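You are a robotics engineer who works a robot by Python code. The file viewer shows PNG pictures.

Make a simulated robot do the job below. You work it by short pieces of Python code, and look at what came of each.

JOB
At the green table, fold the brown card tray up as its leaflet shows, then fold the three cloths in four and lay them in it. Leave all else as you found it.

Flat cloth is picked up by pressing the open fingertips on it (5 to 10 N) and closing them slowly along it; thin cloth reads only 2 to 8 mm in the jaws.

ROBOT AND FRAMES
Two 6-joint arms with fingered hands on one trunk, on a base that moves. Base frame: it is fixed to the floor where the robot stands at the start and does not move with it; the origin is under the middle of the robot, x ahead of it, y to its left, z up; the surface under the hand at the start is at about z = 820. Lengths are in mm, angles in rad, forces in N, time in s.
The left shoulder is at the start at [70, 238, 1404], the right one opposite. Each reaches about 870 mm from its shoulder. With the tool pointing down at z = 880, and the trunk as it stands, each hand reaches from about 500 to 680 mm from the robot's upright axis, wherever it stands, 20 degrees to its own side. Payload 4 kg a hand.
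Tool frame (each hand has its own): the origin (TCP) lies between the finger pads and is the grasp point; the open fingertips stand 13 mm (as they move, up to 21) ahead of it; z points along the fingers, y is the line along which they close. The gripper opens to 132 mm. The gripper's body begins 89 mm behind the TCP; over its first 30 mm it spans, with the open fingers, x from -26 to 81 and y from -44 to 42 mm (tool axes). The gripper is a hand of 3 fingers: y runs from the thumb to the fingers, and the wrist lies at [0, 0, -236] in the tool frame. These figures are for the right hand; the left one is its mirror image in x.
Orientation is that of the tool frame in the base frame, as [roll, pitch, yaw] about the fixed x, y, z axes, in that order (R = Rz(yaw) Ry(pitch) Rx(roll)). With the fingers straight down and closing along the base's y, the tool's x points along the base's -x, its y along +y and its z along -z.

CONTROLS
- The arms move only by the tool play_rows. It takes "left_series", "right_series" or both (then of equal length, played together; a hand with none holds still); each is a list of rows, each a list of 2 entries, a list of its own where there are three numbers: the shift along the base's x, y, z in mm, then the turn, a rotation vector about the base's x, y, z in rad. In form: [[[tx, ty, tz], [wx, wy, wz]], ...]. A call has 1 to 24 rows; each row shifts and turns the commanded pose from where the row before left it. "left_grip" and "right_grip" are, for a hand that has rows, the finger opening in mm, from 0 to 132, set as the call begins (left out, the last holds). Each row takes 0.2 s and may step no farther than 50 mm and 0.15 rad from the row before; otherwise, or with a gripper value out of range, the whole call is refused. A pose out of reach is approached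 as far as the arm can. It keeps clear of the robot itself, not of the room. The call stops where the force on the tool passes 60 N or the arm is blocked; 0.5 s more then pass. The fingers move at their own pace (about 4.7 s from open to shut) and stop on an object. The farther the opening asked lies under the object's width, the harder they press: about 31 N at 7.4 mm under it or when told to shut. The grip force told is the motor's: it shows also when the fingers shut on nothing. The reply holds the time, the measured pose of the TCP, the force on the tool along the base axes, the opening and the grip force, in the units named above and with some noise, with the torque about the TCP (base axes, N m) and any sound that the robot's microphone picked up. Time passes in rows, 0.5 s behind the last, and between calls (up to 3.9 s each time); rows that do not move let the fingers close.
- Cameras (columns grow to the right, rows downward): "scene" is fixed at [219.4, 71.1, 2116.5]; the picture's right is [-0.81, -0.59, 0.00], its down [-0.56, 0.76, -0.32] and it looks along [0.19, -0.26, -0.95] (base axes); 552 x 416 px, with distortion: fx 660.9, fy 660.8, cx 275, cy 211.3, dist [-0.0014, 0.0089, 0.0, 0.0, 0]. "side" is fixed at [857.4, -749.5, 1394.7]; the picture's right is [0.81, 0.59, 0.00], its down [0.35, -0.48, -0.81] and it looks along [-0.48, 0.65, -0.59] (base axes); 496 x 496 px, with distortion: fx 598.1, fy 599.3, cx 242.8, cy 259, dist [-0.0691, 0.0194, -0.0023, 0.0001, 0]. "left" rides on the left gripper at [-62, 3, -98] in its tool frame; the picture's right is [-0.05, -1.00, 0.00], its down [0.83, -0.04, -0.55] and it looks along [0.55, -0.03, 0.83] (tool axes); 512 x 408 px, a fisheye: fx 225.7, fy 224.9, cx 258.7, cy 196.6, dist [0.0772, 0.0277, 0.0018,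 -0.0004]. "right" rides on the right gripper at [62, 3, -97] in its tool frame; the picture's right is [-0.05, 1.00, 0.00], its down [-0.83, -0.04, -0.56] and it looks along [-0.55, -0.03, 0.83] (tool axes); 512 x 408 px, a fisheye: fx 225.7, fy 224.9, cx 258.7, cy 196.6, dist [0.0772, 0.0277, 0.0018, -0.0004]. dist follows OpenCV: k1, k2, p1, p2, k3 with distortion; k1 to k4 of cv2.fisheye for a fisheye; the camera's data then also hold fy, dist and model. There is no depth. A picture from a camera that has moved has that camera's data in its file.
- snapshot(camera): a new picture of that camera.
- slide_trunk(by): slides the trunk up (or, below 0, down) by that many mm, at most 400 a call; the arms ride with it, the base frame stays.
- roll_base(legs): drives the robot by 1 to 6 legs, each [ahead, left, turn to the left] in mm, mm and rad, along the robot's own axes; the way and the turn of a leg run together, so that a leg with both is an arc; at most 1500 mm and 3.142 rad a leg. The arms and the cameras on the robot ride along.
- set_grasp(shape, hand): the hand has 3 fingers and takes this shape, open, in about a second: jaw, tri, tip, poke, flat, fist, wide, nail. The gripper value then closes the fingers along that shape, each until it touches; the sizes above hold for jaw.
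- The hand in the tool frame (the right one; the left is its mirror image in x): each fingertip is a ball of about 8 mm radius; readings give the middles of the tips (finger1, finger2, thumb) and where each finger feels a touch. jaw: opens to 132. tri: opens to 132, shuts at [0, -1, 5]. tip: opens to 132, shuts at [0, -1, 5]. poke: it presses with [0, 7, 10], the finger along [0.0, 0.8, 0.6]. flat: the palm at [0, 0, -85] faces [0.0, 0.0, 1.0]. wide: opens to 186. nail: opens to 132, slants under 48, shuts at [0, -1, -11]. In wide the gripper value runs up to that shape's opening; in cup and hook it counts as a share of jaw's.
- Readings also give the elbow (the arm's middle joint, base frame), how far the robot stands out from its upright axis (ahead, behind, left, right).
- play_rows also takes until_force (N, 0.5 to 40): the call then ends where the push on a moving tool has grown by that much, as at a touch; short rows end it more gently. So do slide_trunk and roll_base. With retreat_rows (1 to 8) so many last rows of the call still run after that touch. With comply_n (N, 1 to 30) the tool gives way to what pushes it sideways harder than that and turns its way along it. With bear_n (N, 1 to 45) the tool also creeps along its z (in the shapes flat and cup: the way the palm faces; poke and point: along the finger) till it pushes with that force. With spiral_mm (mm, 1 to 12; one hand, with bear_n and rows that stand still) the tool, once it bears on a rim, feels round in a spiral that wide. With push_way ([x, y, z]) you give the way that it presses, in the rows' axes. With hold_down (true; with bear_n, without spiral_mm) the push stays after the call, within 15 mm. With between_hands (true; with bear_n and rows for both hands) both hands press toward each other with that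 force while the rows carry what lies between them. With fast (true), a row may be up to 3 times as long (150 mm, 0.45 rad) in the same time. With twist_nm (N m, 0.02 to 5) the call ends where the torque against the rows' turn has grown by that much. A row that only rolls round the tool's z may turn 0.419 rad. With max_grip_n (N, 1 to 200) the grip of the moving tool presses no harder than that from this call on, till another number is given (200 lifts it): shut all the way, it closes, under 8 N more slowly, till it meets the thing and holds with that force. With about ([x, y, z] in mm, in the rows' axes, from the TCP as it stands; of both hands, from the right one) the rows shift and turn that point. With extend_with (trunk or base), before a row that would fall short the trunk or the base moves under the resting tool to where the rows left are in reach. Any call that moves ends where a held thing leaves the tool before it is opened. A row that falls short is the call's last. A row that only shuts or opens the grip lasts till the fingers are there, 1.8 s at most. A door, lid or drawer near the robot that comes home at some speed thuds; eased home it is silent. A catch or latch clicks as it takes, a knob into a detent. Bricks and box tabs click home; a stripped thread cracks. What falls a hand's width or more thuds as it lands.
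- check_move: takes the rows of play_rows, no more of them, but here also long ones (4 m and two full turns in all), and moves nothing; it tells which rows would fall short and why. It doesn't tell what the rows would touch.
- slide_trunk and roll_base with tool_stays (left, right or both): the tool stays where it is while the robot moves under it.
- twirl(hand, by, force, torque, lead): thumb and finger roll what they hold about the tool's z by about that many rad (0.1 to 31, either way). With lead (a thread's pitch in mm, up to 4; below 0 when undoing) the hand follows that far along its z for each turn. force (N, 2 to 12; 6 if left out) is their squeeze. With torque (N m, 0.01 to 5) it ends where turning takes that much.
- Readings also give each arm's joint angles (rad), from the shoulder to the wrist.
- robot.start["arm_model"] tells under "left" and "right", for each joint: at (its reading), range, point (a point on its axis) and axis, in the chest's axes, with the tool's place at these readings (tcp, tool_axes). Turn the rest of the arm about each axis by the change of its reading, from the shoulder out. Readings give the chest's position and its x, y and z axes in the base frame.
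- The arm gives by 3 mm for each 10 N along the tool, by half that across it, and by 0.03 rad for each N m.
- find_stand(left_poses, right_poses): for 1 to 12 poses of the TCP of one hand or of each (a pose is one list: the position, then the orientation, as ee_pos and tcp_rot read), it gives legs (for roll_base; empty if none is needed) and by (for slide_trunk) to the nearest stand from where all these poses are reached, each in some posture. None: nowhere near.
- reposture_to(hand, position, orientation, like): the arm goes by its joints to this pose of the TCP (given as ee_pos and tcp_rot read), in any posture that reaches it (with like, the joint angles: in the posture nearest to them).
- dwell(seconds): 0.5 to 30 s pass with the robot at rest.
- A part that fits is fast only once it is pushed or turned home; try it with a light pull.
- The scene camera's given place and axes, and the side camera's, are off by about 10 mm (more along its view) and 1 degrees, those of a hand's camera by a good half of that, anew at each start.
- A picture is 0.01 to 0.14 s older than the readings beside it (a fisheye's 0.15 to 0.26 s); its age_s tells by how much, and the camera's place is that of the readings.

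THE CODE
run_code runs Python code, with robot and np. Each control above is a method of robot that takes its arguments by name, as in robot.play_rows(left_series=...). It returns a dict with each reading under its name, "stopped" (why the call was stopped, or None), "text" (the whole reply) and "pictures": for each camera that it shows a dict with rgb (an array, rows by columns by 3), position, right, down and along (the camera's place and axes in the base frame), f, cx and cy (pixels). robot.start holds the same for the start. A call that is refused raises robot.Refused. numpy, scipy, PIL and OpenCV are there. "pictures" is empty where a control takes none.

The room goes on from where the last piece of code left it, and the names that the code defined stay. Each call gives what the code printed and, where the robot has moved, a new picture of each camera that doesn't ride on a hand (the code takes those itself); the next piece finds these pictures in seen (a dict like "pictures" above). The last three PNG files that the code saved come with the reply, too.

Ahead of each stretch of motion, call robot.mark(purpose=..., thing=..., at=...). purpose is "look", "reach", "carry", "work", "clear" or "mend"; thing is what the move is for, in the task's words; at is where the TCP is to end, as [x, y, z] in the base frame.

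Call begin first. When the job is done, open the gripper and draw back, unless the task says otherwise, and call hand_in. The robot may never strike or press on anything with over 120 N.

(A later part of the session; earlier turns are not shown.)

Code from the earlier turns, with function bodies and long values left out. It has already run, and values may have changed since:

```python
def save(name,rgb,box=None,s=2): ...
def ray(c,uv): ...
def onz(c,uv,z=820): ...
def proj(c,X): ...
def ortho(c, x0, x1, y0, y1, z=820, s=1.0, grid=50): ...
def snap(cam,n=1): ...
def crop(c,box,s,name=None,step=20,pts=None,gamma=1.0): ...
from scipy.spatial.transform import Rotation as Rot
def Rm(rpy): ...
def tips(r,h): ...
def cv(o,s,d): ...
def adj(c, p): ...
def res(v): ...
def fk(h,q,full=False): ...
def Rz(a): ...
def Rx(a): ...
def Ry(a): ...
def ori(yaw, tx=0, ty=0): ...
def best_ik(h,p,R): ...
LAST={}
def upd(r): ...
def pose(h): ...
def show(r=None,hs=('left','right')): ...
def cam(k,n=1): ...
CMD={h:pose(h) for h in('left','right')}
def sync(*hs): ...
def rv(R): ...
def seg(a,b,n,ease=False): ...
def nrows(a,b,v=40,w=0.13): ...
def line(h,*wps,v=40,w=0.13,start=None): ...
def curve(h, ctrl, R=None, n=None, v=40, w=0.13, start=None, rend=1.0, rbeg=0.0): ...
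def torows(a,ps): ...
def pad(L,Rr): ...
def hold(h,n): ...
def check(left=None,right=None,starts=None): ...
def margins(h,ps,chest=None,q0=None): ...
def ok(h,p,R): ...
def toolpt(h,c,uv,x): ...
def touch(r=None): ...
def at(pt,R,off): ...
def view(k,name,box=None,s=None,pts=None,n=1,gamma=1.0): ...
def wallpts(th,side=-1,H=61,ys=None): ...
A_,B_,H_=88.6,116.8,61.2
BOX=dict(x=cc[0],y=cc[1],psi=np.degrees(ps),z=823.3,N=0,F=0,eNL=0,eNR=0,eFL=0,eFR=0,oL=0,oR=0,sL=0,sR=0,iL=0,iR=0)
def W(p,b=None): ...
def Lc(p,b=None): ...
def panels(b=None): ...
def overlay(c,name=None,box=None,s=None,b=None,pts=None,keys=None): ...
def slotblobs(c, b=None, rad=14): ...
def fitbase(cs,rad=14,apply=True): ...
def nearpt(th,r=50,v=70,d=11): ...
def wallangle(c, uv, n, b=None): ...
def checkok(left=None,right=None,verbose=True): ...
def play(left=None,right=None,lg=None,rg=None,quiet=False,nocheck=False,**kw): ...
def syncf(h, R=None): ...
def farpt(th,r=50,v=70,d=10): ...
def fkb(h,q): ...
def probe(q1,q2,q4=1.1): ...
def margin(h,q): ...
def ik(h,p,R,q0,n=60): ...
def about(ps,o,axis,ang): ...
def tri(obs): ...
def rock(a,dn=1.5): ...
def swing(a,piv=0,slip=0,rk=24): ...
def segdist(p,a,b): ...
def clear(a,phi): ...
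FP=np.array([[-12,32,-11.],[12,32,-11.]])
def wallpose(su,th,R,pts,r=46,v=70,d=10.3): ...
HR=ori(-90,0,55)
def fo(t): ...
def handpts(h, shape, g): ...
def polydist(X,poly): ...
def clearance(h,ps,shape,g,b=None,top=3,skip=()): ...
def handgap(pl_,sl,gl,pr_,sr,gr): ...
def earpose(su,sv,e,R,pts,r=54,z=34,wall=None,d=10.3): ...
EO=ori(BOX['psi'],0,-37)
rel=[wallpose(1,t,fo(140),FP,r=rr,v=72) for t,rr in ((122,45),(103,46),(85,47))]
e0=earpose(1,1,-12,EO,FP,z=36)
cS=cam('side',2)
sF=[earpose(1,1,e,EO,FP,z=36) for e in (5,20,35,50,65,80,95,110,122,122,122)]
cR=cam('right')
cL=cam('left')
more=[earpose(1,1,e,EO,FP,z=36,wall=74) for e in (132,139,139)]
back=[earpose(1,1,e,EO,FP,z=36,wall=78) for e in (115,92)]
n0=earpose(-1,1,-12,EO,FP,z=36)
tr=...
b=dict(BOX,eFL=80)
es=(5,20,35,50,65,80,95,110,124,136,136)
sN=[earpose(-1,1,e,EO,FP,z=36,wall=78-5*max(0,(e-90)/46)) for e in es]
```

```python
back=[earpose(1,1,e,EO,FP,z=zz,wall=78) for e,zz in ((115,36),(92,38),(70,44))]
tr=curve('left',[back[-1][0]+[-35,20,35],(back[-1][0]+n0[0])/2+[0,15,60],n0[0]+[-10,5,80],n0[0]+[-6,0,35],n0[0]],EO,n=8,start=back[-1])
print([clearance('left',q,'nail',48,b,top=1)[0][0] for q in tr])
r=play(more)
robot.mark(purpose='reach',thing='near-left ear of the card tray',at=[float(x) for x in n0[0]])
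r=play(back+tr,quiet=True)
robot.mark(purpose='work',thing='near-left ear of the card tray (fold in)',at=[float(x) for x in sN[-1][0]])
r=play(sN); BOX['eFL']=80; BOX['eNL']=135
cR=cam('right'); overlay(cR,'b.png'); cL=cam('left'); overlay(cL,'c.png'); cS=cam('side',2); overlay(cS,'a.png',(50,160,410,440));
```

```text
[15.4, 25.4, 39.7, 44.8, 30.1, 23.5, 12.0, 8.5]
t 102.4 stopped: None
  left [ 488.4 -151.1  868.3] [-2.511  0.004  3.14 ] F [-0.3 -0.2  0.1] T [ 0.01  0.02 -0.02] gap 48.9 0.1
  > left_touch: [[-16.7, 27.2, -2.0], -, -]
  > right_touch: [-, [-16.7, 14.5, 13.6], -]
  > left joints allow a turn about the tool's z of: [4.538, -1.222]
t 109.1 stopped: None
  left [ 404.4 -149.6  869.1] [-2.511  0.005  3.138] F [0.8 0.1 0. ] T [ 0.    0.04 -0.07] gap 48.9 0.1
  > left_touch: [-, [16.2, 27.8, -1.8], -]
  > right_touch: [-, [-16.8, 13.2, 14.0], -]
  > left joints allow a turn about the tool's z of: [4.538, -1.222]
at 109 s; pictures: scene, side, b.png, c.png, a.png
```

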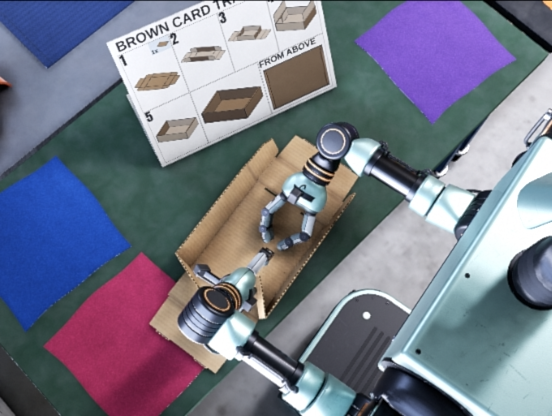

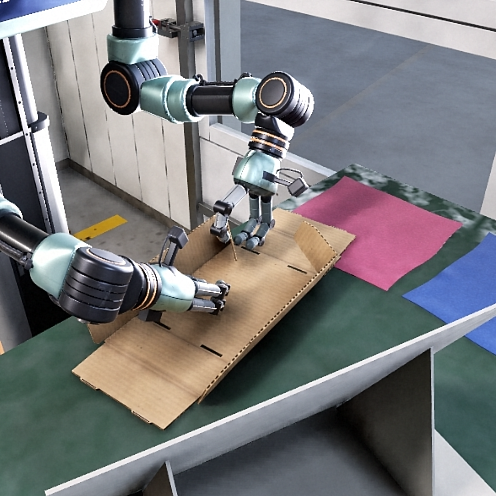

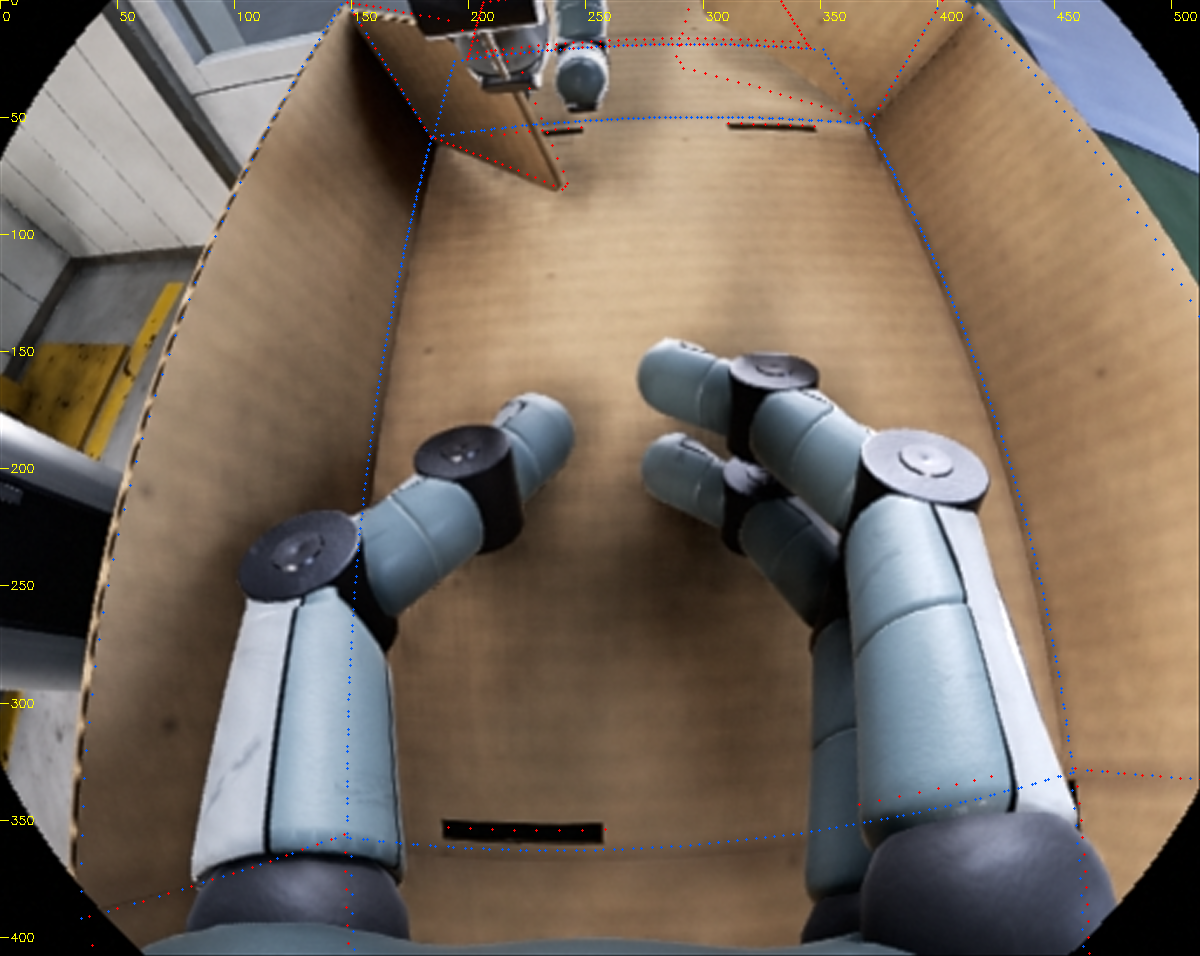

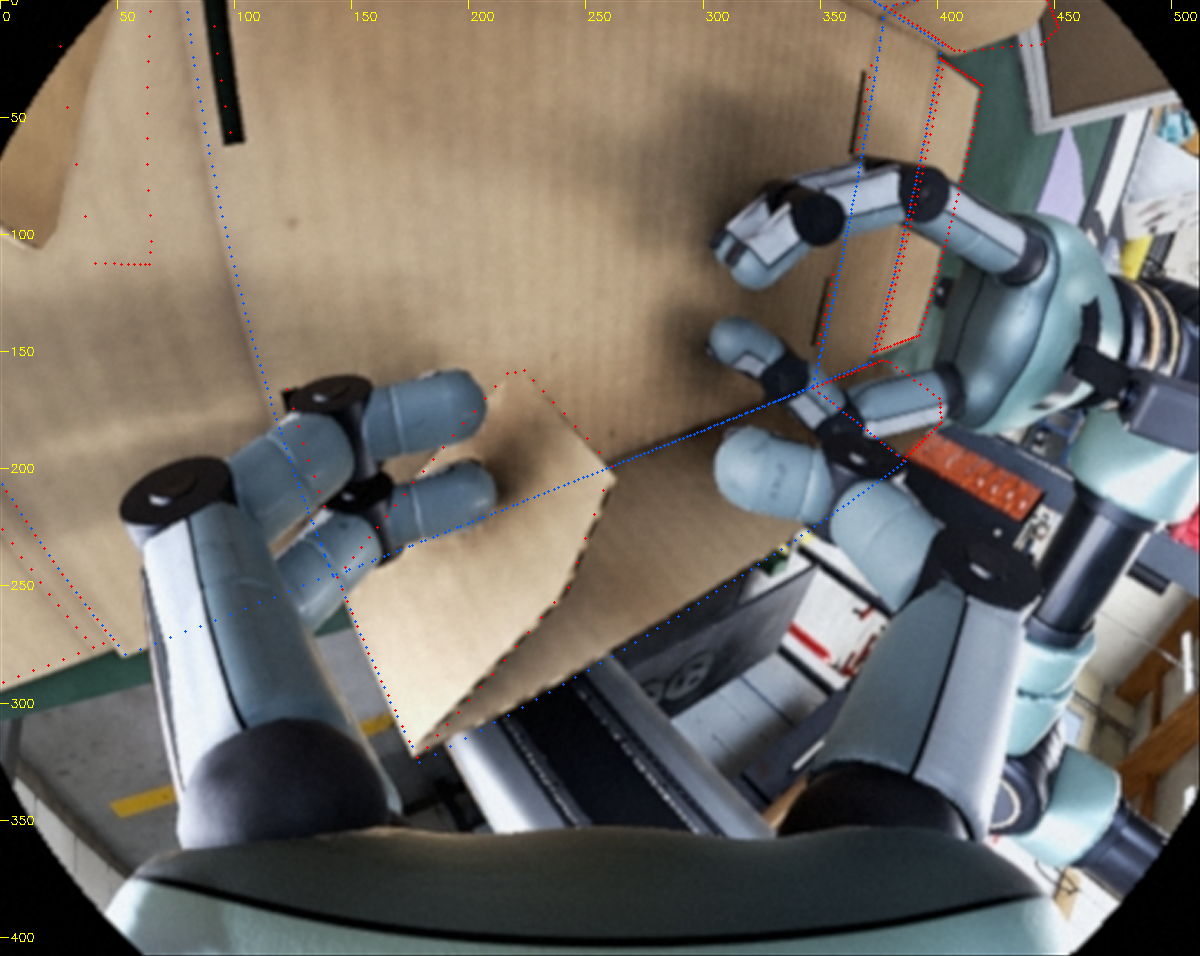

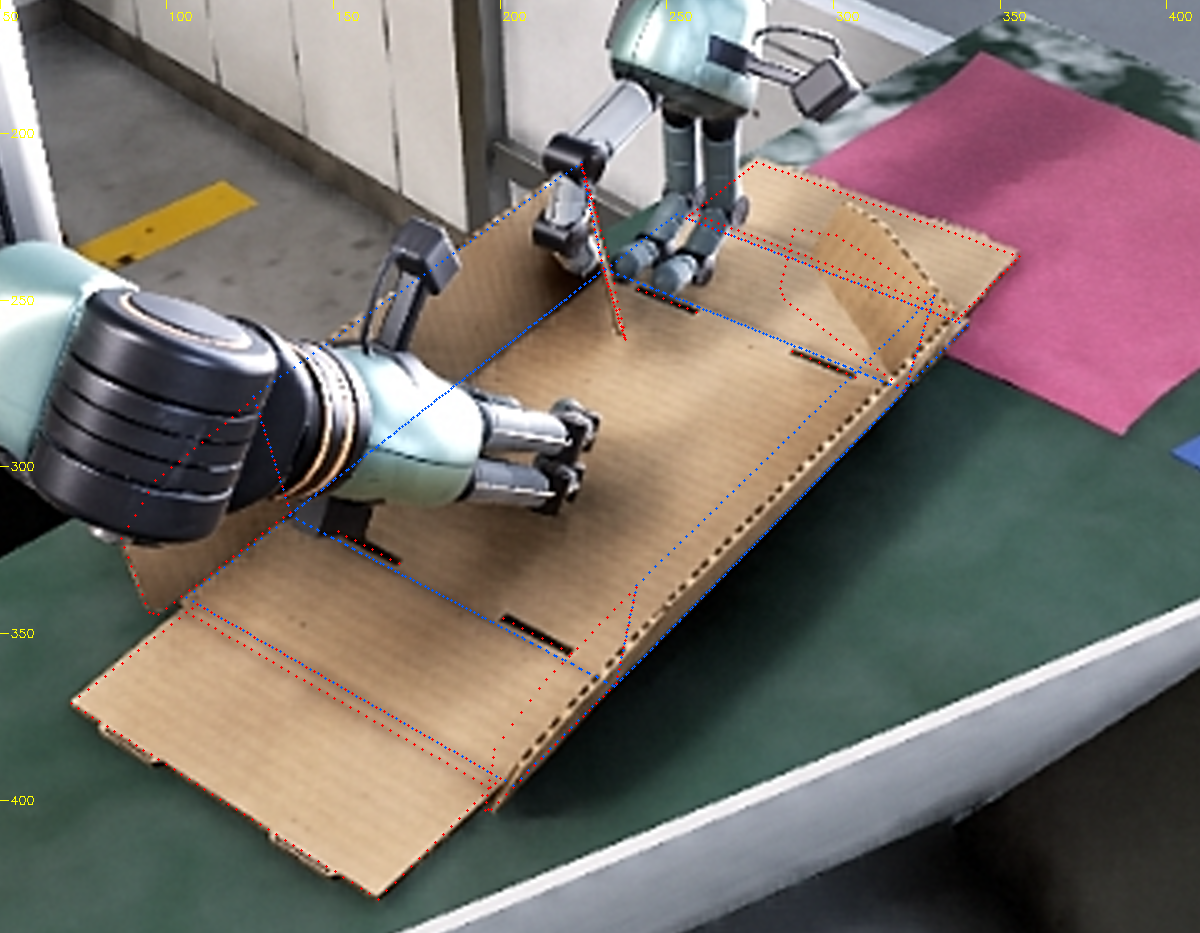

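```python
def eo(sv,tilt,fwd=0): return ori((0 if sv>0 else 180)+BOX['psi'],fwd,-sv*tilt)
def HN(sv): return 'left' if sv>0 else 'right'
def keyposes(sv):
    h=HN(sv); o=HN(-sv); K=[]
    K.append((o,W([-97,-sv*45,43]),Rot.from_rotvec([0,-0.2,0]).as_matrix()@ori(-90,0,sv*42)))
    K.append((o,W([-80,-sv*45,98]),Rot.from_rotvec([0,0.1,0]).as_matrix()@ori(-90,0,sv*42)))
    K.append((o,W([0,-sv*25,15]),ori(-90,0,sv*22)))
    for p,t,f in(((130,135,45),38,15),((41,50,45),38,10),((-130,135,45),38,0),((-41,50,45),38,0),((-15,245,28),40,0),((0,110,140),40,0),((0,245,45),48,0),((0,150,85),48,0),((0,95,60),36,0),((0,100,42),15,0),((0,114,37),6,0)):
        K.append((h,W([p[0],sv*p[1],p[2]]),eo(sv,t,f)))
    return K
def evalstand(K,ch):
    out=[]
    for h,p,R in K:
        sg=1 if h=='left' else -1; best=-1
        for j7 in(0,sg*1.5):
            q,e=ik(h,p-ch,R,[0.6,-0.1,0,1.1,-sg*0.3,-1.5,j7],30)
            if e<3e-3: best=margin(h,q); break
        out.append(round(float(best),2))
    return out
K=keyposes(-1)
for cz in(1343,1310):
  for bx in(-90,-115,-140):
    for by in(-200,-185):
        print(cz,bx,by,evalstand(K,np.array([bx,by,cz])))
```

```text
1343 -90 -200 [0.03, 0.05, -0.08, 0.32, 0.1, 0.31, 0.06, 0.38, 0.17, 0.36, 0.33, 0.18, 0.01, -0.04]
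1343 -90 -185 [-0.02, 0.01, -0.11, 0.3, 0.13, 0.33, 0.1, 0.38, 0.17, 0.36, 0.33, 0.21, 0.04, -0.01]
1343 -115 -200 [0.05, 0.07, -0.03, -1.0, 0.14, 0.31, 0.07, 0.4, 0.2, 0.38, 0.35, 0.2, 0.05, 0.0]
1343 -115 -185 [0.0, 0.02, -0.06, -1.0, 0.17, 0.32, 0.11, 0.39, 0.2, 0.37, 0.34, 0.24, 0.08, 0.03]
1343 -140 -200 [0.06, 0.08, 0.02, -1.0, 0.17, 0.3, 0.11, 0.43, 0.24, 0.09, 0.37, 0.23, 0.09, 0.05]
1343 -140 -185 [0.02, 0.04, -0.0, -1.0, 0.2, 0.32, 0.14, 0.4, 0.23, -1.0, 0.37, 0.26, 0.12, 0.08]
1310 -90 -200 [0.02, 0.04, -0.1, 0.35, 0.09, 0.25, 0.06, 0.32, 0.11, 0.31, 0.27, 0.18, 0.0, -0.05]
1310 -90 -185 [-0.04, -0.01, -0.13, 0.37, 0.13, 0.27, 0.1, 0.32, 0.11, 0.3, 0.27, 0.22, 0.04, -0.02]
1310 -115 -200 [0.03, 0.06, -0.05, 0.19, 0.13, 0.24, 0.07, 0.33, 0.13, 0.32, 0.29, 0.21, 0.04, -0.0]
1310 -115 -185 [-0.02, 0.01, -0.07, 0.16, 0.16, 0.26, 0.11, 0.32, 0.13, 0.31, 0.28, 0.24, 0.08, 0.03]
1310 -140 -200 [0.05, 0.08, 0.0, -1.0, 0.16, 0.24, 0.1, 0.35, 0.17, 0.35, 0.31, 0.23, 0.08, 0.04]
1310 -140 -185 [0.0, 0.04, -0.02, -1.0, 0.19, 0.25, 0.13, 0.35, 0.16, 0.31, 0.3, 0.26, 0.11, 0.07]
at 109 s; pictures: none, as the robot has not moved
```

```python
BOX['eFL']=66; BOX['F']=74
ev=Rz(np.radians(BOX['psi']))@np.array([0,1.,0])
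LN=Rot.from_rotvec(-ev*np.radians(11)).as_matrix()@ori(-90+BOX['psi'],0,-42)
back=[earpose(-1,1,e,EO,FP,z=zz,wall=78) for e,zz in ((112,36),(88,39),(64,46))]
upL=W([-100,50,108])
pl=back+curve('left',[back[-1][0]+[0,20,70],upL+[0,30,25],upL],LN,n=13,start=back[-1],rbeg=0.1)
RF=eo(-1,38,24)
FJ=np.array([[-12,32,5.],[12,32,5.]])
e0=earpose(1,-1,-14,RF,FJ,z=36); upR=e0[0]+[0,0,62]
syncf('right',HR); s0=(CMD['right'][0]+[0,0,16],HR)
pr=[s0]+curve('right',[s0[0]+[0,-20,90],upR+[-60,10,30],upR],RF,n=15,start=s0,rbeg=0.15)
b=dict(BOX,eNL=60)
print([clearance('left',q,'nail',48,b,top=1)[0][0] for q in pl[3:]])
print([clearance('right',q,'jaw',30,b,top=1)[0][0] for q in pr])
print([handgap(a,'nail',48,c,'jaw',30)[0] for a,c in zip(pl,pr)])
print(margins('left',pl)[0],margins('right',pr)[0],checkok(pl,pr))
ch=np.array([-130,-200,1343.]); print(margins('left',pl[-1:],ch)[0],margins('right',[pr[-1],e0]+[earpose(1,-1,e,RF,FJ,z=36) for e in range(5,141,15)],ch,q0=margins('right',pr)[1])[0])
```

```text
[-2.1, -3.3, 4.8, 16.0, 22.7, 29.3, 35.7, 41.9, 47.8, 53.7, 56.8, 55.7, 49.9]
[9.6, 25.0, 34.8, 45.9, 59.5, 72.1, 70.0, 67.8, 65.9, 62.0, 57.8, 54.5, 50.9, 47.5, 44.6, 42.2]
[68.8, 93.8, 117.3, 123.9, 133.0, 145.3, 160.0, 174.3, 188.4, 201.9, 208.6, 211.9, 216.7, 221.0, 225.8, 232.0]
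[0.16, 0.25, 0.31, 0.3, 0.29, 0.3, 0.3, 0.3, 0.3, 0.27, 0.25, 0.23, 0.22, 0.18, 0.13, 0.09] [0.05, 0.05, 0.07, 0.09, 0.11, 0.13, 0.16, 0.18, 0.2, 0.22, 0.24, 0.25, 0.25, 0.25, 0.25, 0.23] True
[0.05] [0.36, 0.26, 0.35, 0.34, 0.32, 0.29, 0.26, 0.23, 0.18, 0.14, 0.11, 0.09]
at 109 s; pictures: scene, side
```

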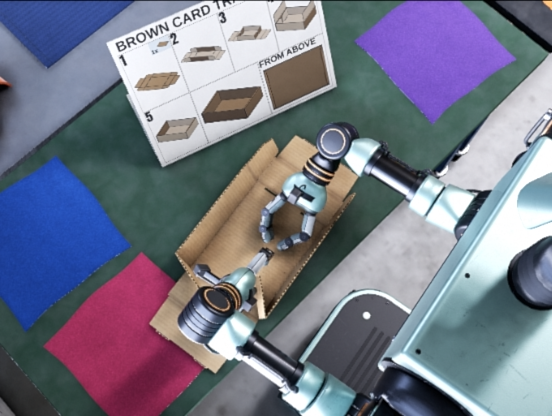

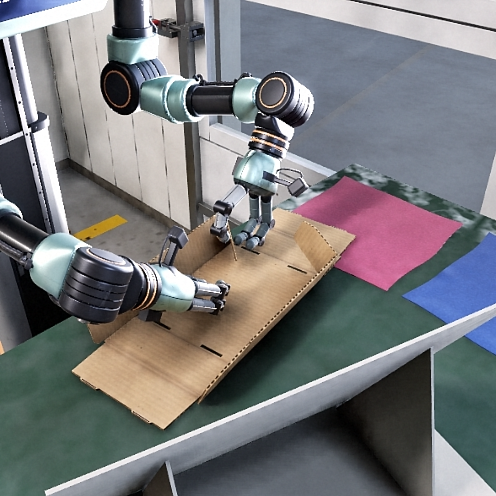

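```python
back=[earpose(-1,1,e,EO,FP,z=zz,wall=78) for e,zz in ((110,36),(82,39),(54,46))]
pl=curve('left',[back[-1][0]+[-4,22,75],upL+[0,30,25],upL],LN,n=14,start=back[-1],rbeg=0.15)
print([clearance('left',q,'nail',48,b,top=1)[0][0] for q in pl[:4]])
robot.mark(purpose='reach',thing='card tray: left hand to the near wall, right hand to the far-right ear',at=[float(x) for x in upL])
r=play(back,quiet=True)
r=play(pl,pr,rg=48,max_grip_n=9)
r=upd(robot.set_grasp(shape='jaw',hand='left'))
rx=LAST['robot x, y, heading']; print(rx)
r=upd(robot.roll_base(legs=[[-130-rx[0],-200-rx[1],0]],tool_stays='both')); show(r); print(r['chest position'],r['robot x, y, heading']); sync()
cR=cam('right'); cL=cam('left'); cS=cam('side',2); fitbase([cR,cL,cS,cam('scene')],rad=6); BOX['eNL']=66
overlay(cR,'b.png'); overlay(cL,'c.png'); overlay(cS,'a.png',(50,160,410,440));
```

```text
[7.5, 8.5, 9.9, 16.1]
t 114.5 stopped: None
  left [ 346.5 -151.   930.3] [2.875 0.719 1.408] F [ 0.  -0.4 -0.4] T [-0.03 -0.02  0.  ] gap 48.7 0.0
  right [ 573.8 -344.9  941.3] [-2.48  -0.342 -0.108] F [-0.4  0.   0. ] T [ 0.   -0.05 -0.04] gap 47.9 0.0
  > left joints allow a turn about the tool's z of: [2.967, -2.967]
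  > right joints allow a turn about the tool's z of: [1.222, -4.538]
[27.5, -222.9, 0.002]
t 119.1 stopped: None
  left [ 342.7 -151.8  929.8] [2.876 0.721 1.407] F [ 0.1 -0.5 -0.3] T [ 0.   -0.01 -0.02] gap 131.5 0.1
  right [ 570.5 -347.2  940.7] [-2.48  -0.342 -0.11 ] F [-0.6  0.  -0.1] T [ 0.01 -0.08 -0.07] gap 47.9 0.0
[-130.4, -200.6, 1343.9] [-134.4, -200.9, -0.002]
slot-1R [ -38.7 -113.6    0. ] slot-1R [ -38.1 -110.9    0. ] slot1R [  52.3 -110.4    0. ] slot-1L [-40.3 113.8   0. ] slot1L [ 51.7 114.4   0. ] slot1L [ 53.8 114.    0. ] slot-1R [ -37.4 -110.7    0. ] slot1R [  54.5 -110.2    0. ] 
fit [ 450.877 -198.708    0.961] rms 0.9195352660509319
at 119 s; pictures: scene, side, b.png, c.png, a.png
```

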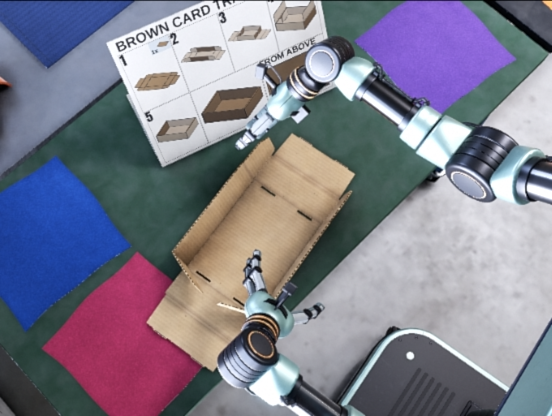

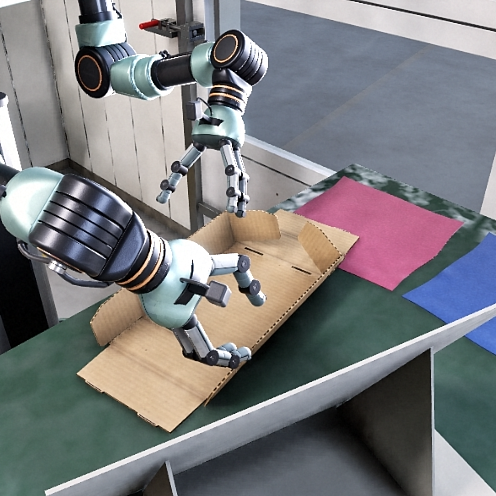

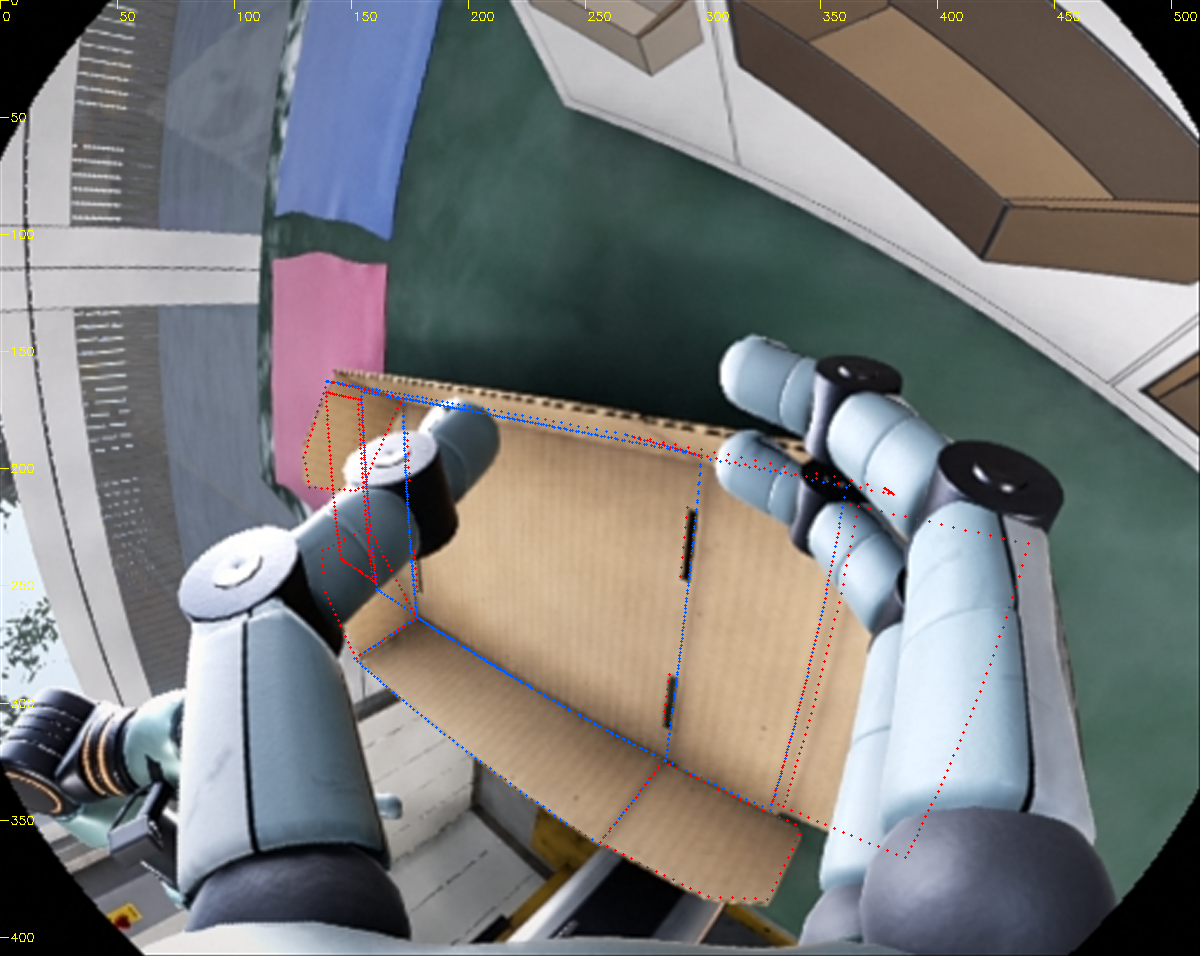

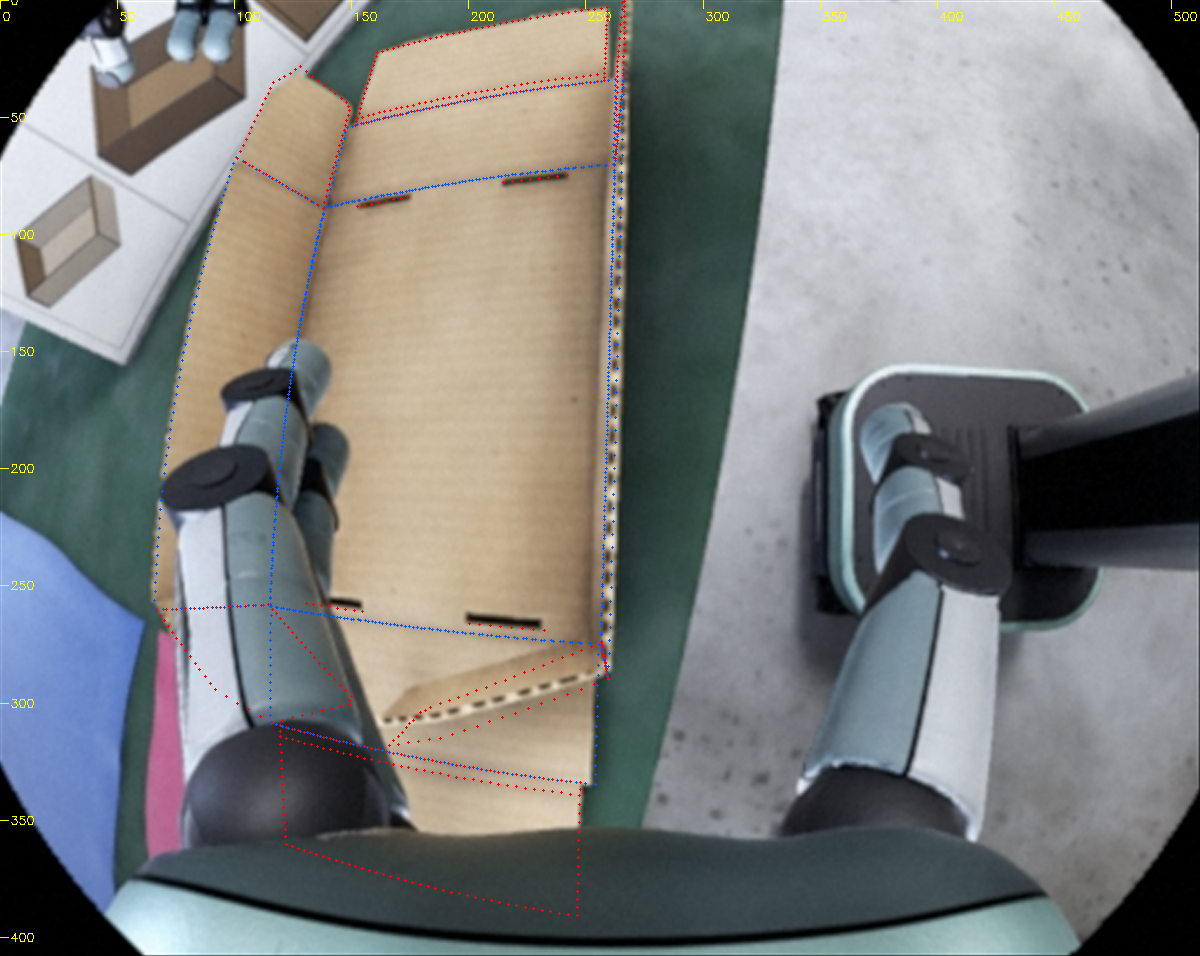

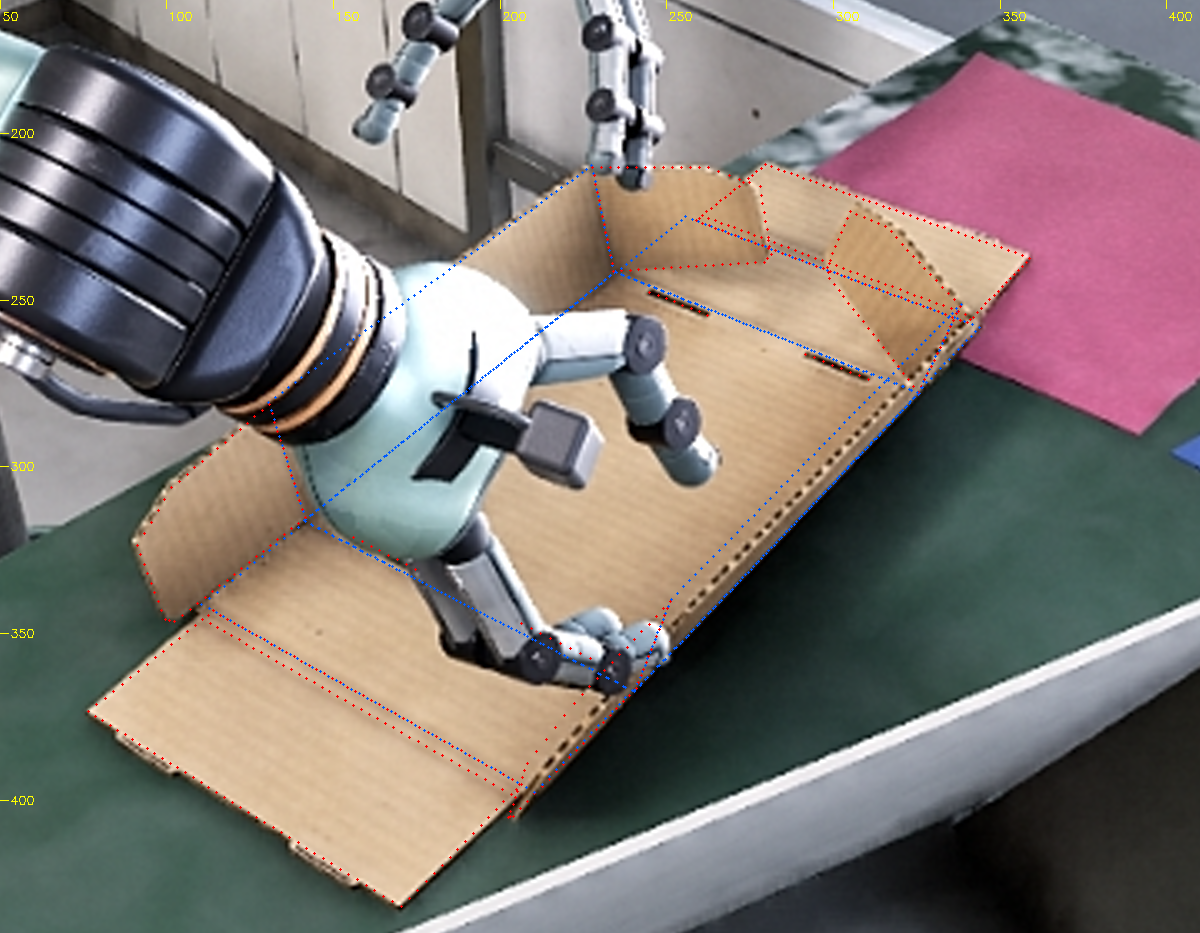

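```python
BOX['N']=77; BOX['eNL']=68
ev=Rz(np.radians(BOX['psi']))@np.array([0,1.,0])
LN=Rot.from_rotvec(-ev*np.radians(9)).as_matrix()@ori(-90+BOX['psi'],0,-42)
RF=eo(-1,38,24)
PC=np.array([0,0.5,5.])
def nearpinch(v,R,h=42):
    t=np.radians(BOX['N']); return at(W([-A_-h*np.cos(t),v,h*np.sin(t)-1.5]),R,PC)
pN=nearpinch(50,LN); e0=earpose(1,-1,-14,RF,FJ,z=34)
pl=curve('left',[pN[0]+[-8,0,40],pN[0]],LN,n=17); pr=curve('right',[e0[0]+[0,0,45],e0[0]],RF,n=17)
print([clearance('right',q,'jaw',48,top=1)[0][0] for q in pr[::3]],clearance('left',pN,'jaw',30))
es=(3,18,33,48,63,78,93,108,122,136,136)
sF=[earpose(1,-1,e,eo(-1,38,24*(1-min(1,e/120))),FJ,z=34,wall=74-3*max(0,(e-90)/46)) for e in es]
for e,q in zip(es,sF): print(e,Lc(q[0]).round(),clearance('right',q,'jaw',48,dict(BOX,eFR=e)),handgap(pN,'jaw',3,q,'jaw',48))
print(margins('left',pl)[0][-1],margins('right',pr+sF)[0])
```

```text
[26.5, 19.2, 12.5, 7.7, 4.2, 1.8] [(12.0, 'N', 'f2d0'), (21.1, 'eNL', 'f2p2'), (25.3, 'base', 'f2d0')]
3 [ 113. -148.   60.] [(-8.9, 'eFR', 'f2m0'), (7.8, 'F', 'thd0'), (29.3, 'oR', 'f2d0')] (233.9, 'f1m0', 'thm0')
18 [  98. -148.   60.] [(-3.7, 'eFR', 'f2m1'), (9.2, 'F', 'thd0'), (24.7, 'oR', 'f2d0')] (225.3, 'f1m0', 'thm0')
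33 [  85. -145.   60.] [(0.9, 'eFR', 'f2d0'), (17.9, 'F', 'thd0'), (24.5, 'oR', 'f2d0')] (214.6, 'f1m0', 'thm0')
48 [  73. -137.   60.] [(0.7, 'eFR', 'f2d0'), (24.5, 'oR', 'f2d0'), (28.2, 'F', 'thd0')] (202.4, 'f1m0', 'thm0')
63 [  63. -127.   59.] [(0.5, 'eFR', 'f2d0'), (24.4, 'oR', 'f2d0'), (29.2, 'table', 'f2d0')] (188.6, 'f1m0', 'thd0')
78 [  54. -115.   59.] [(0.4, 'eFR', 'f2d0'), (24.2, 'oR', 'f2d0'), (28.1, 'F', 'f1d0')] (173.9, 'f1m0', 'thd0')
93 [  40. -101.   57.] [(0.3, 'eFR', 'f1d0'), (23.4, 'oR', 'f2d0'), (23.9, 'base', 'f2d0')] (153.9, 'f1m0', 'thd0')
108 [ 31. -87.  57.] [(0.1, 'eFR', 'f1d0'), (23.6, 'base', 'f2d0'), (24.6, 'oR', 'f2d0')] (137.9, 'f1m0', 'thd0')
122 [ 34. -73.  58.] [(-0.3, 'eFR', 'f1d0'), (24.3, 'base', 'f2d0'), (29.1, 'table', 'f2d0')] (131.2, 'f1m0', 'thd0')
136 [ 41. -61.  58.] [(-0.7, 'eFR', 'f1d0'), (24.3, 'base', 'f2d0'), (29.1, 'table', 'f2d0')] (129.2, 'f1m0', 'thd0')
136 [ 41. -61.  58.] [(-0.7, 'eFR', 'f1d0'), (24.3, 'base', 'f2d0'), (29.1, 'table', 'f2d0')] (129.2, 'f1m0', 'thd0')
0.09 [0.37, 0.37, 0.37, 0.37, 0.37, 0.37, 0.37, 0.36, 0.33, 0.3, 0.28, 0.25, 0.22, 0.19, 0.15, 0.11, 0.06, 0.32, 0.36, 0.35, 0.34, 0.32, 0.3, 0.27, 0.25, 0.24, 0.24, 0.24]
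at 119 s; pictures: none, as the robot has not moved
```

```python
e0=earpose(1,-1,-16,eo(-1,38,25),FJ,z=34); pr=curve('right',[e0[0]+[0,0,45],e0[0]],e0[1],n=17)
robot.mark(purpose='reach',thing='card tray: near wall (left hand), far-right ear (right hand)',at=[float(x) for x in pN[0]])
r=play(pl,pr,lg=20,max_grip_n=9)
r=play(hold('left',6),None,lg=0,max_grip_n=9,quiet=True)
r=play([(pN[0]-[0,0,3],LN)]*2,None)
robot.mark(purpose='work',thing='far-right ear of the card tray (fold in)',at=[float(x) for x in sF[-1][0]])
r=play(None,sF); BOX['eFR']=133
cR=cam('right'); cL=cam('left'); cS=cam('side',2); fitbase([cR,cL,cS,cam('scene')],rad=8)
overlay(cR,'b.png'); overlay(cL,'c.png');
```

```text
t 123.5 stopped: None
  left [ 350.3 -147.7  867.4] [2.95  0.721 1.454] F [ 0.  -0.6 -0.1] T [ 0.03 -0.02  0.  ] gap 19.0 0.1
  right [ 582.8 -339.7  883.9] [-2.48  -0.363 -0.112] F [-0.5 -0.1  0. ] T [ 0.01 -0.06 -0.05] gap 47.9 0.0
  > left joints allow a turn about the tool's z of: [2.967, -2.967]
  > right joints allow a turn about the tool's z of: [1.745, -4.189]
t 126.7 stopped: None
  left [ 349.9 -147.9  866.1] [2.946 0.723 1.45 ] F [ 0.1 -0.7  3.3] T [ 0.04 -0.05  0.  ] gap 0.0 9.0
  > left_touch: [[-10.7, 1.8, 4.7], [11.8, 2.8, 5.6], [-0.7, -1.7, 3.1]]
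  > left joints allow a turn about the tool's z of: [2.967, -2.967]
t 130.0 stopped: None
  right [ 493.1 -259.6  881.3] [-2.482 -0.01   0.016] F [-0.6  0.   0.5] T [-0.07 -0.01 -0.03] gap 47.5 0.1
  > left_touch: [[-10.9, 1.4, 5.5], [12.2, 2.9, 6.4], [-1.5, -2.2, 2.6]]
  > right_touch: [[16.4, 31.7, 14.2], -, -]
  > right joints allow a turn about the tool's z of: [1.396, -4.363]
slot1L [ 44.4 110.1   0. ] slot-1R [ -49.4 -112.9    0. ] slot1L [ 45.1 111.    0. ] slot-1R [ -45.6 -110.5    0. ] slot1R [  44.6 -109.9    0. ] slot-1L [-47.7 108.3   0. ] slot1L [ 45.2 113.9   0. ] slot-1R [ -45.6 -111.1    0. ] slot1R [  46.4 -110.4    0. ] slot1L [ 46.1 114.2   0. ] slot-1R [ -45.8 -110.6    0. ] 
fit [ 450.289 -197.65     1.216] rms 1.6934929664319567
at 130 s; pictures: scene, side, b.png, c.png
```

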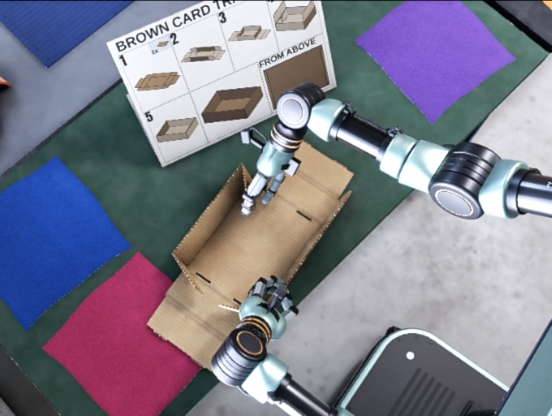

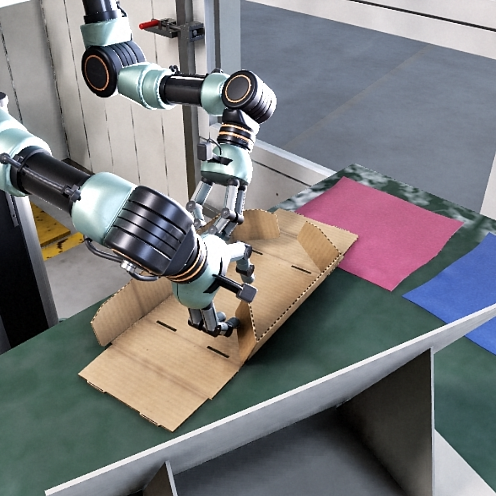

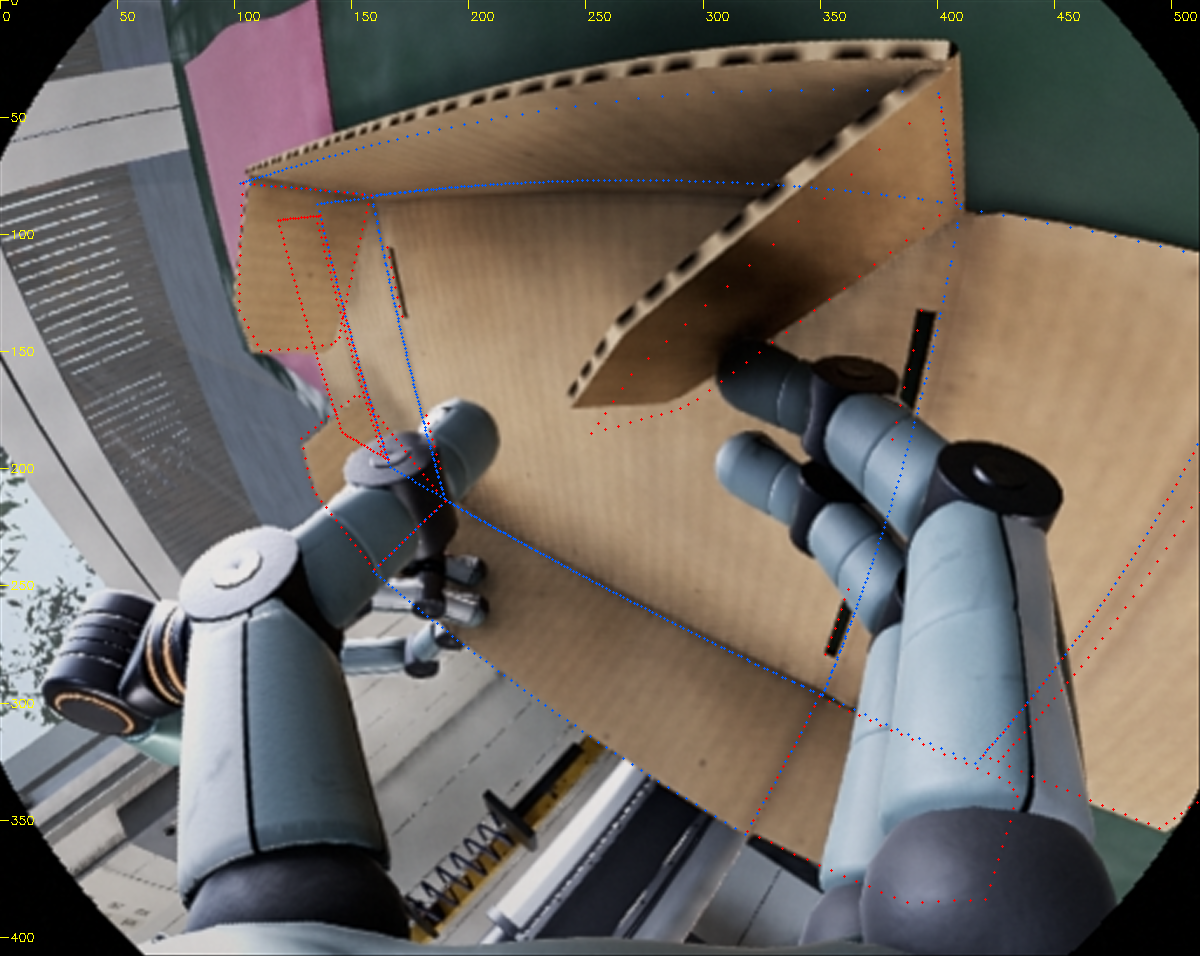

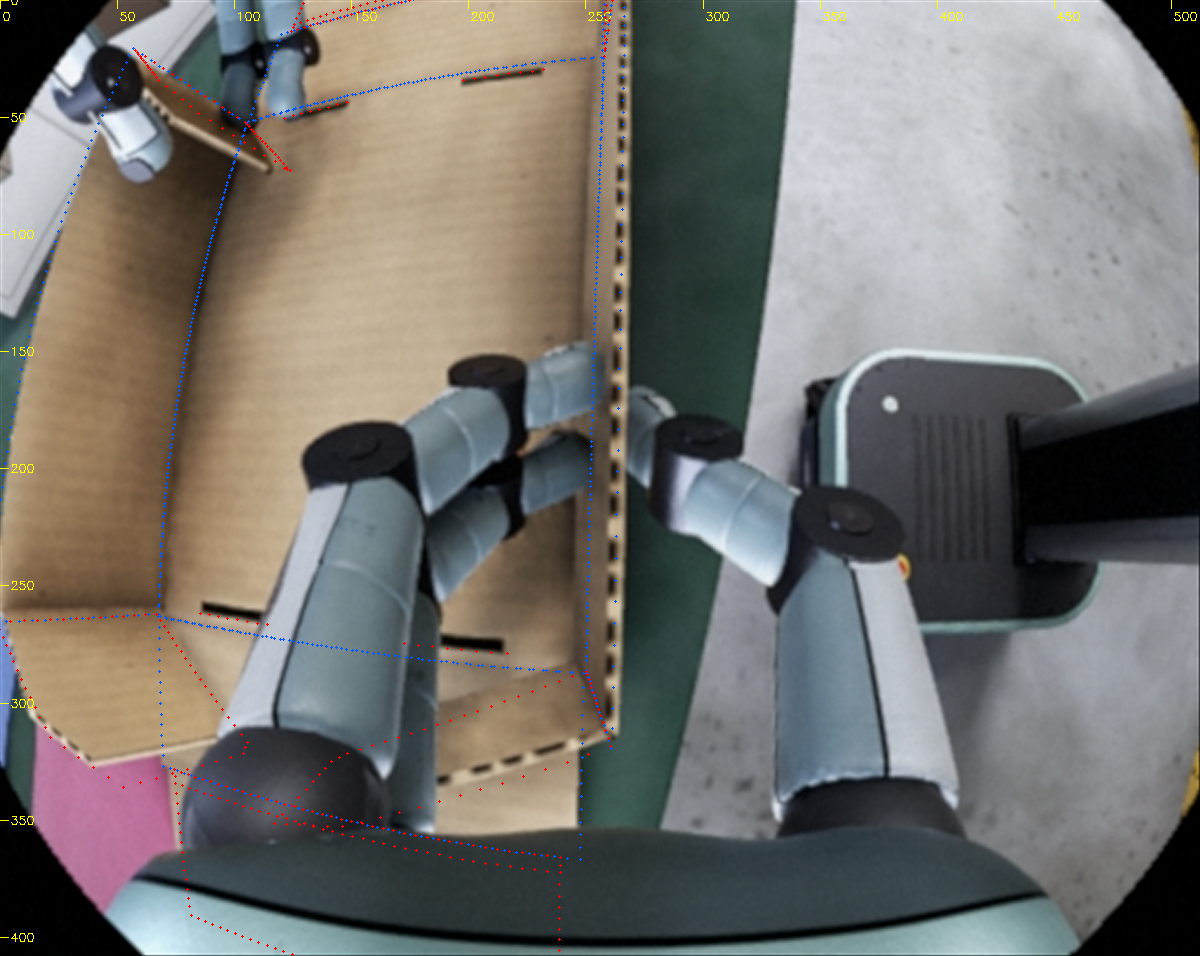

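```python
RE=eo(-1,38)
back=[earpose(1,-1,e,RE,FJ,z=zz,wall=74) for e,zz in ((112,34),(85,37),(56,44))]
n0=earpose(-1,-1,-14,RE,FJ,z=34)
tr=curve('right',[back[-1][0]+[-35,-20,35],(back[-1][0]+n0[0])/2+[0,-15,60],n0[0]+[-10,-5,80],n0[0]+[-6,0,35],n0[0]],RE,n=8,start=back[-1])
b=dict(BOX,eFR=62)
print([clearance('right',q,'jaw',48,b,top=1)[0][0] for q in tr])
sN=[earpose(-1,-1,e,RE,FJ,z=34,wall=77) for e in (3,18,33,48,63,78,93,108,122,134,134)]
print([clearance('right',q,'jaw',48,b,top=1,skip=('eNR',))[0][0] for q in sN],min(handgap(pose('left'),'jaw',3,q,'jaw',48) for q in sN))
back2=[earpose(-1,-1,e,RE,FJ,z=zz,wall=77) for e,zz in ((110,34),(84,36),(58,40))]
RU=eo(-1,40)
pre=at(W([-16,-268,10]),RU,FJ.mean(0))
tr2=curve('right',[back2[-1][0]+[20,-50,15],pre[0]+[0,0,25],pre[0]],RU,n=5,start=back2[-1])
b2=dict(b,eNR=62)
print([clearance('right',q,'jaw',48,b2,top=1)[0] for q in tr2])
print(margins('right',back+tr+sN+back2+tr2)[0])
robot.mark(purpose='reach',thing='near-right ear of the card tray',at=[float(x) for x in n0[0]])
r=play(None,back+tr,quiet=True)
robot.mark(purpose='work',thing='near-right ear of the card tray (fold in)',at=[float(x) for x in sN[-1][0]])
r=play(None,sN)
cL=cam('left'); BOX['eFR']=66; BOX['eNR']=134; overlay(cL,'c.png'); cR=cam('right'); overlay(cR,'b.png');
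```

```text
[0.5, 10.0, 31.7, 48.2, 29.9, 22.9, 12.1, 9.3]
[10.6, 4.6, 10.5, 21.1, 24.2, 24.2, 24.4, 24.5, 24.5, 24.5, 24.5] (77.9, 'f1m0', 'thd0')
[(12.8, 'eNR', 'thd0'), (11.9, 'eNR', 'thd0'), (24.4, 'eNR', 'thd0'), (20.8, 'iR', 'f2d0'), (5.1, 'table', 'f2d0')]
[0.25, 0.24, -1, 0.37, 0.34, 0.26, 0.21, 0.19, 0.18, 0.22, 0.29, 0.29, 0.29, 0.3, 0.27, 0.25, 0.23, 0.21, 0.18, 0.15, 0.12, 0.12, 0.18, 0.22, 0.26, 0.3, 0.31, 0.33, 0.36, 0.41]
right hand would fall short: row 3 (row 3: the arm is stretched; short by 12.0 mm and 0.0 rad; another posture of the arm reaches the last pose; with extend_with the robot looks for a place from which the rows are in reach)
right fingertips at the last pose, as now bent (base frame): [[333.0, -365.0, 858.0], [309.0, -366.0, 857.0], [320.0, -315.0, 898.0]]
Traceback (most recent call last):
  File "code63", line 18, in <module>
    r=play(None,back+tr,quiet=True)
  File "code22", line 16, in play
    if not nocheck and not checkok(left,right): raise RuntimeError('out of reach, nothing moved')
                                                ^^^^^^^^^^^^^^^^^^^^^^^^^^^^^^^^^^^^^^^^^^^^^^^^^
RuntimeError: out of reach, nothing moved
at 130 s; pictures: scene, side
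```

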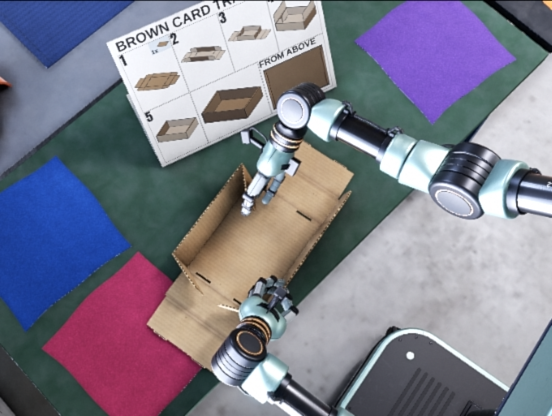

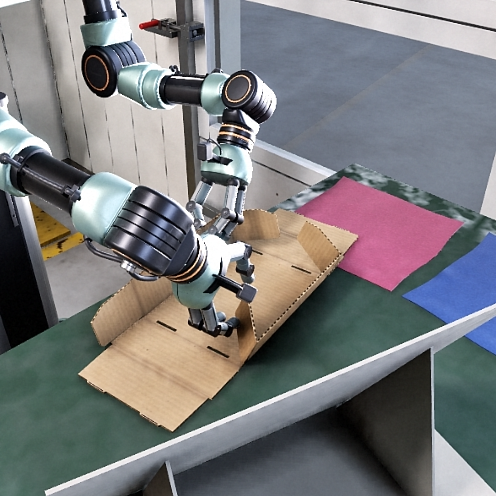

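```python
back=[earpose(1,-1,112,RE,FJ,z=34,wall=74),(W([32,-108,62]),RE),(W([30,-136,70]),RE)]
tr=curve('right',[back[-1][0]+[-25,-10,35],(back[-1][0]+n0[0])/2+[0,-10,55],n0[0]+[-10,-5,80],n0[0]+[-6,0,35],n0[0]],RE,n=7,start=back[-1])
print([clearance('right',q,'jaw',48,b,top=1)[0][0] for q in back[2:]+tr],margins('right',back+tr)[0])
r=play(None,back+tr,quiet=True)
robot.mark(purpose='work',thing='near-right ear of the card tray (fold in)',at=[float(x) for x in sN[-1][0]])
r=play(None,sN)
cL=cam('left'); BOX['eFR']=66; BOX['eNR']=134; overlay(cL,'c.png'); cR=cam('right'); overlay(cR,'b.png');
```

```text
[-1.6, 5.3, 35.0, 41.4, 27.8, 22.6, 12.7, 9.3] [0.25, 0.3, 0.34, 0.33, 0.26, 0.21, 0.18, 0.18, 0.22, 0.29]
t 135.2 stopped: None
  right [ 413.3 -263.3  880.8] [-2.484 -0.01   0.012] F [-1.8 -4.2 -1.7] T [-0.11  0.07 -0.12] gap 48.6 0.2
  > left_touch: [[-15.4, 9.1, 13.4], [8.9, 2.4, 10.1], [2.1, -14.0, -16.4]]
  > right_touch: [[14.9, 30.4, 5.5], -, -]
  > right joints allow a turn about the tool's z of: [1.222, -4.538]
at 135 s; pictures: scene, side, c.png, b.png
```

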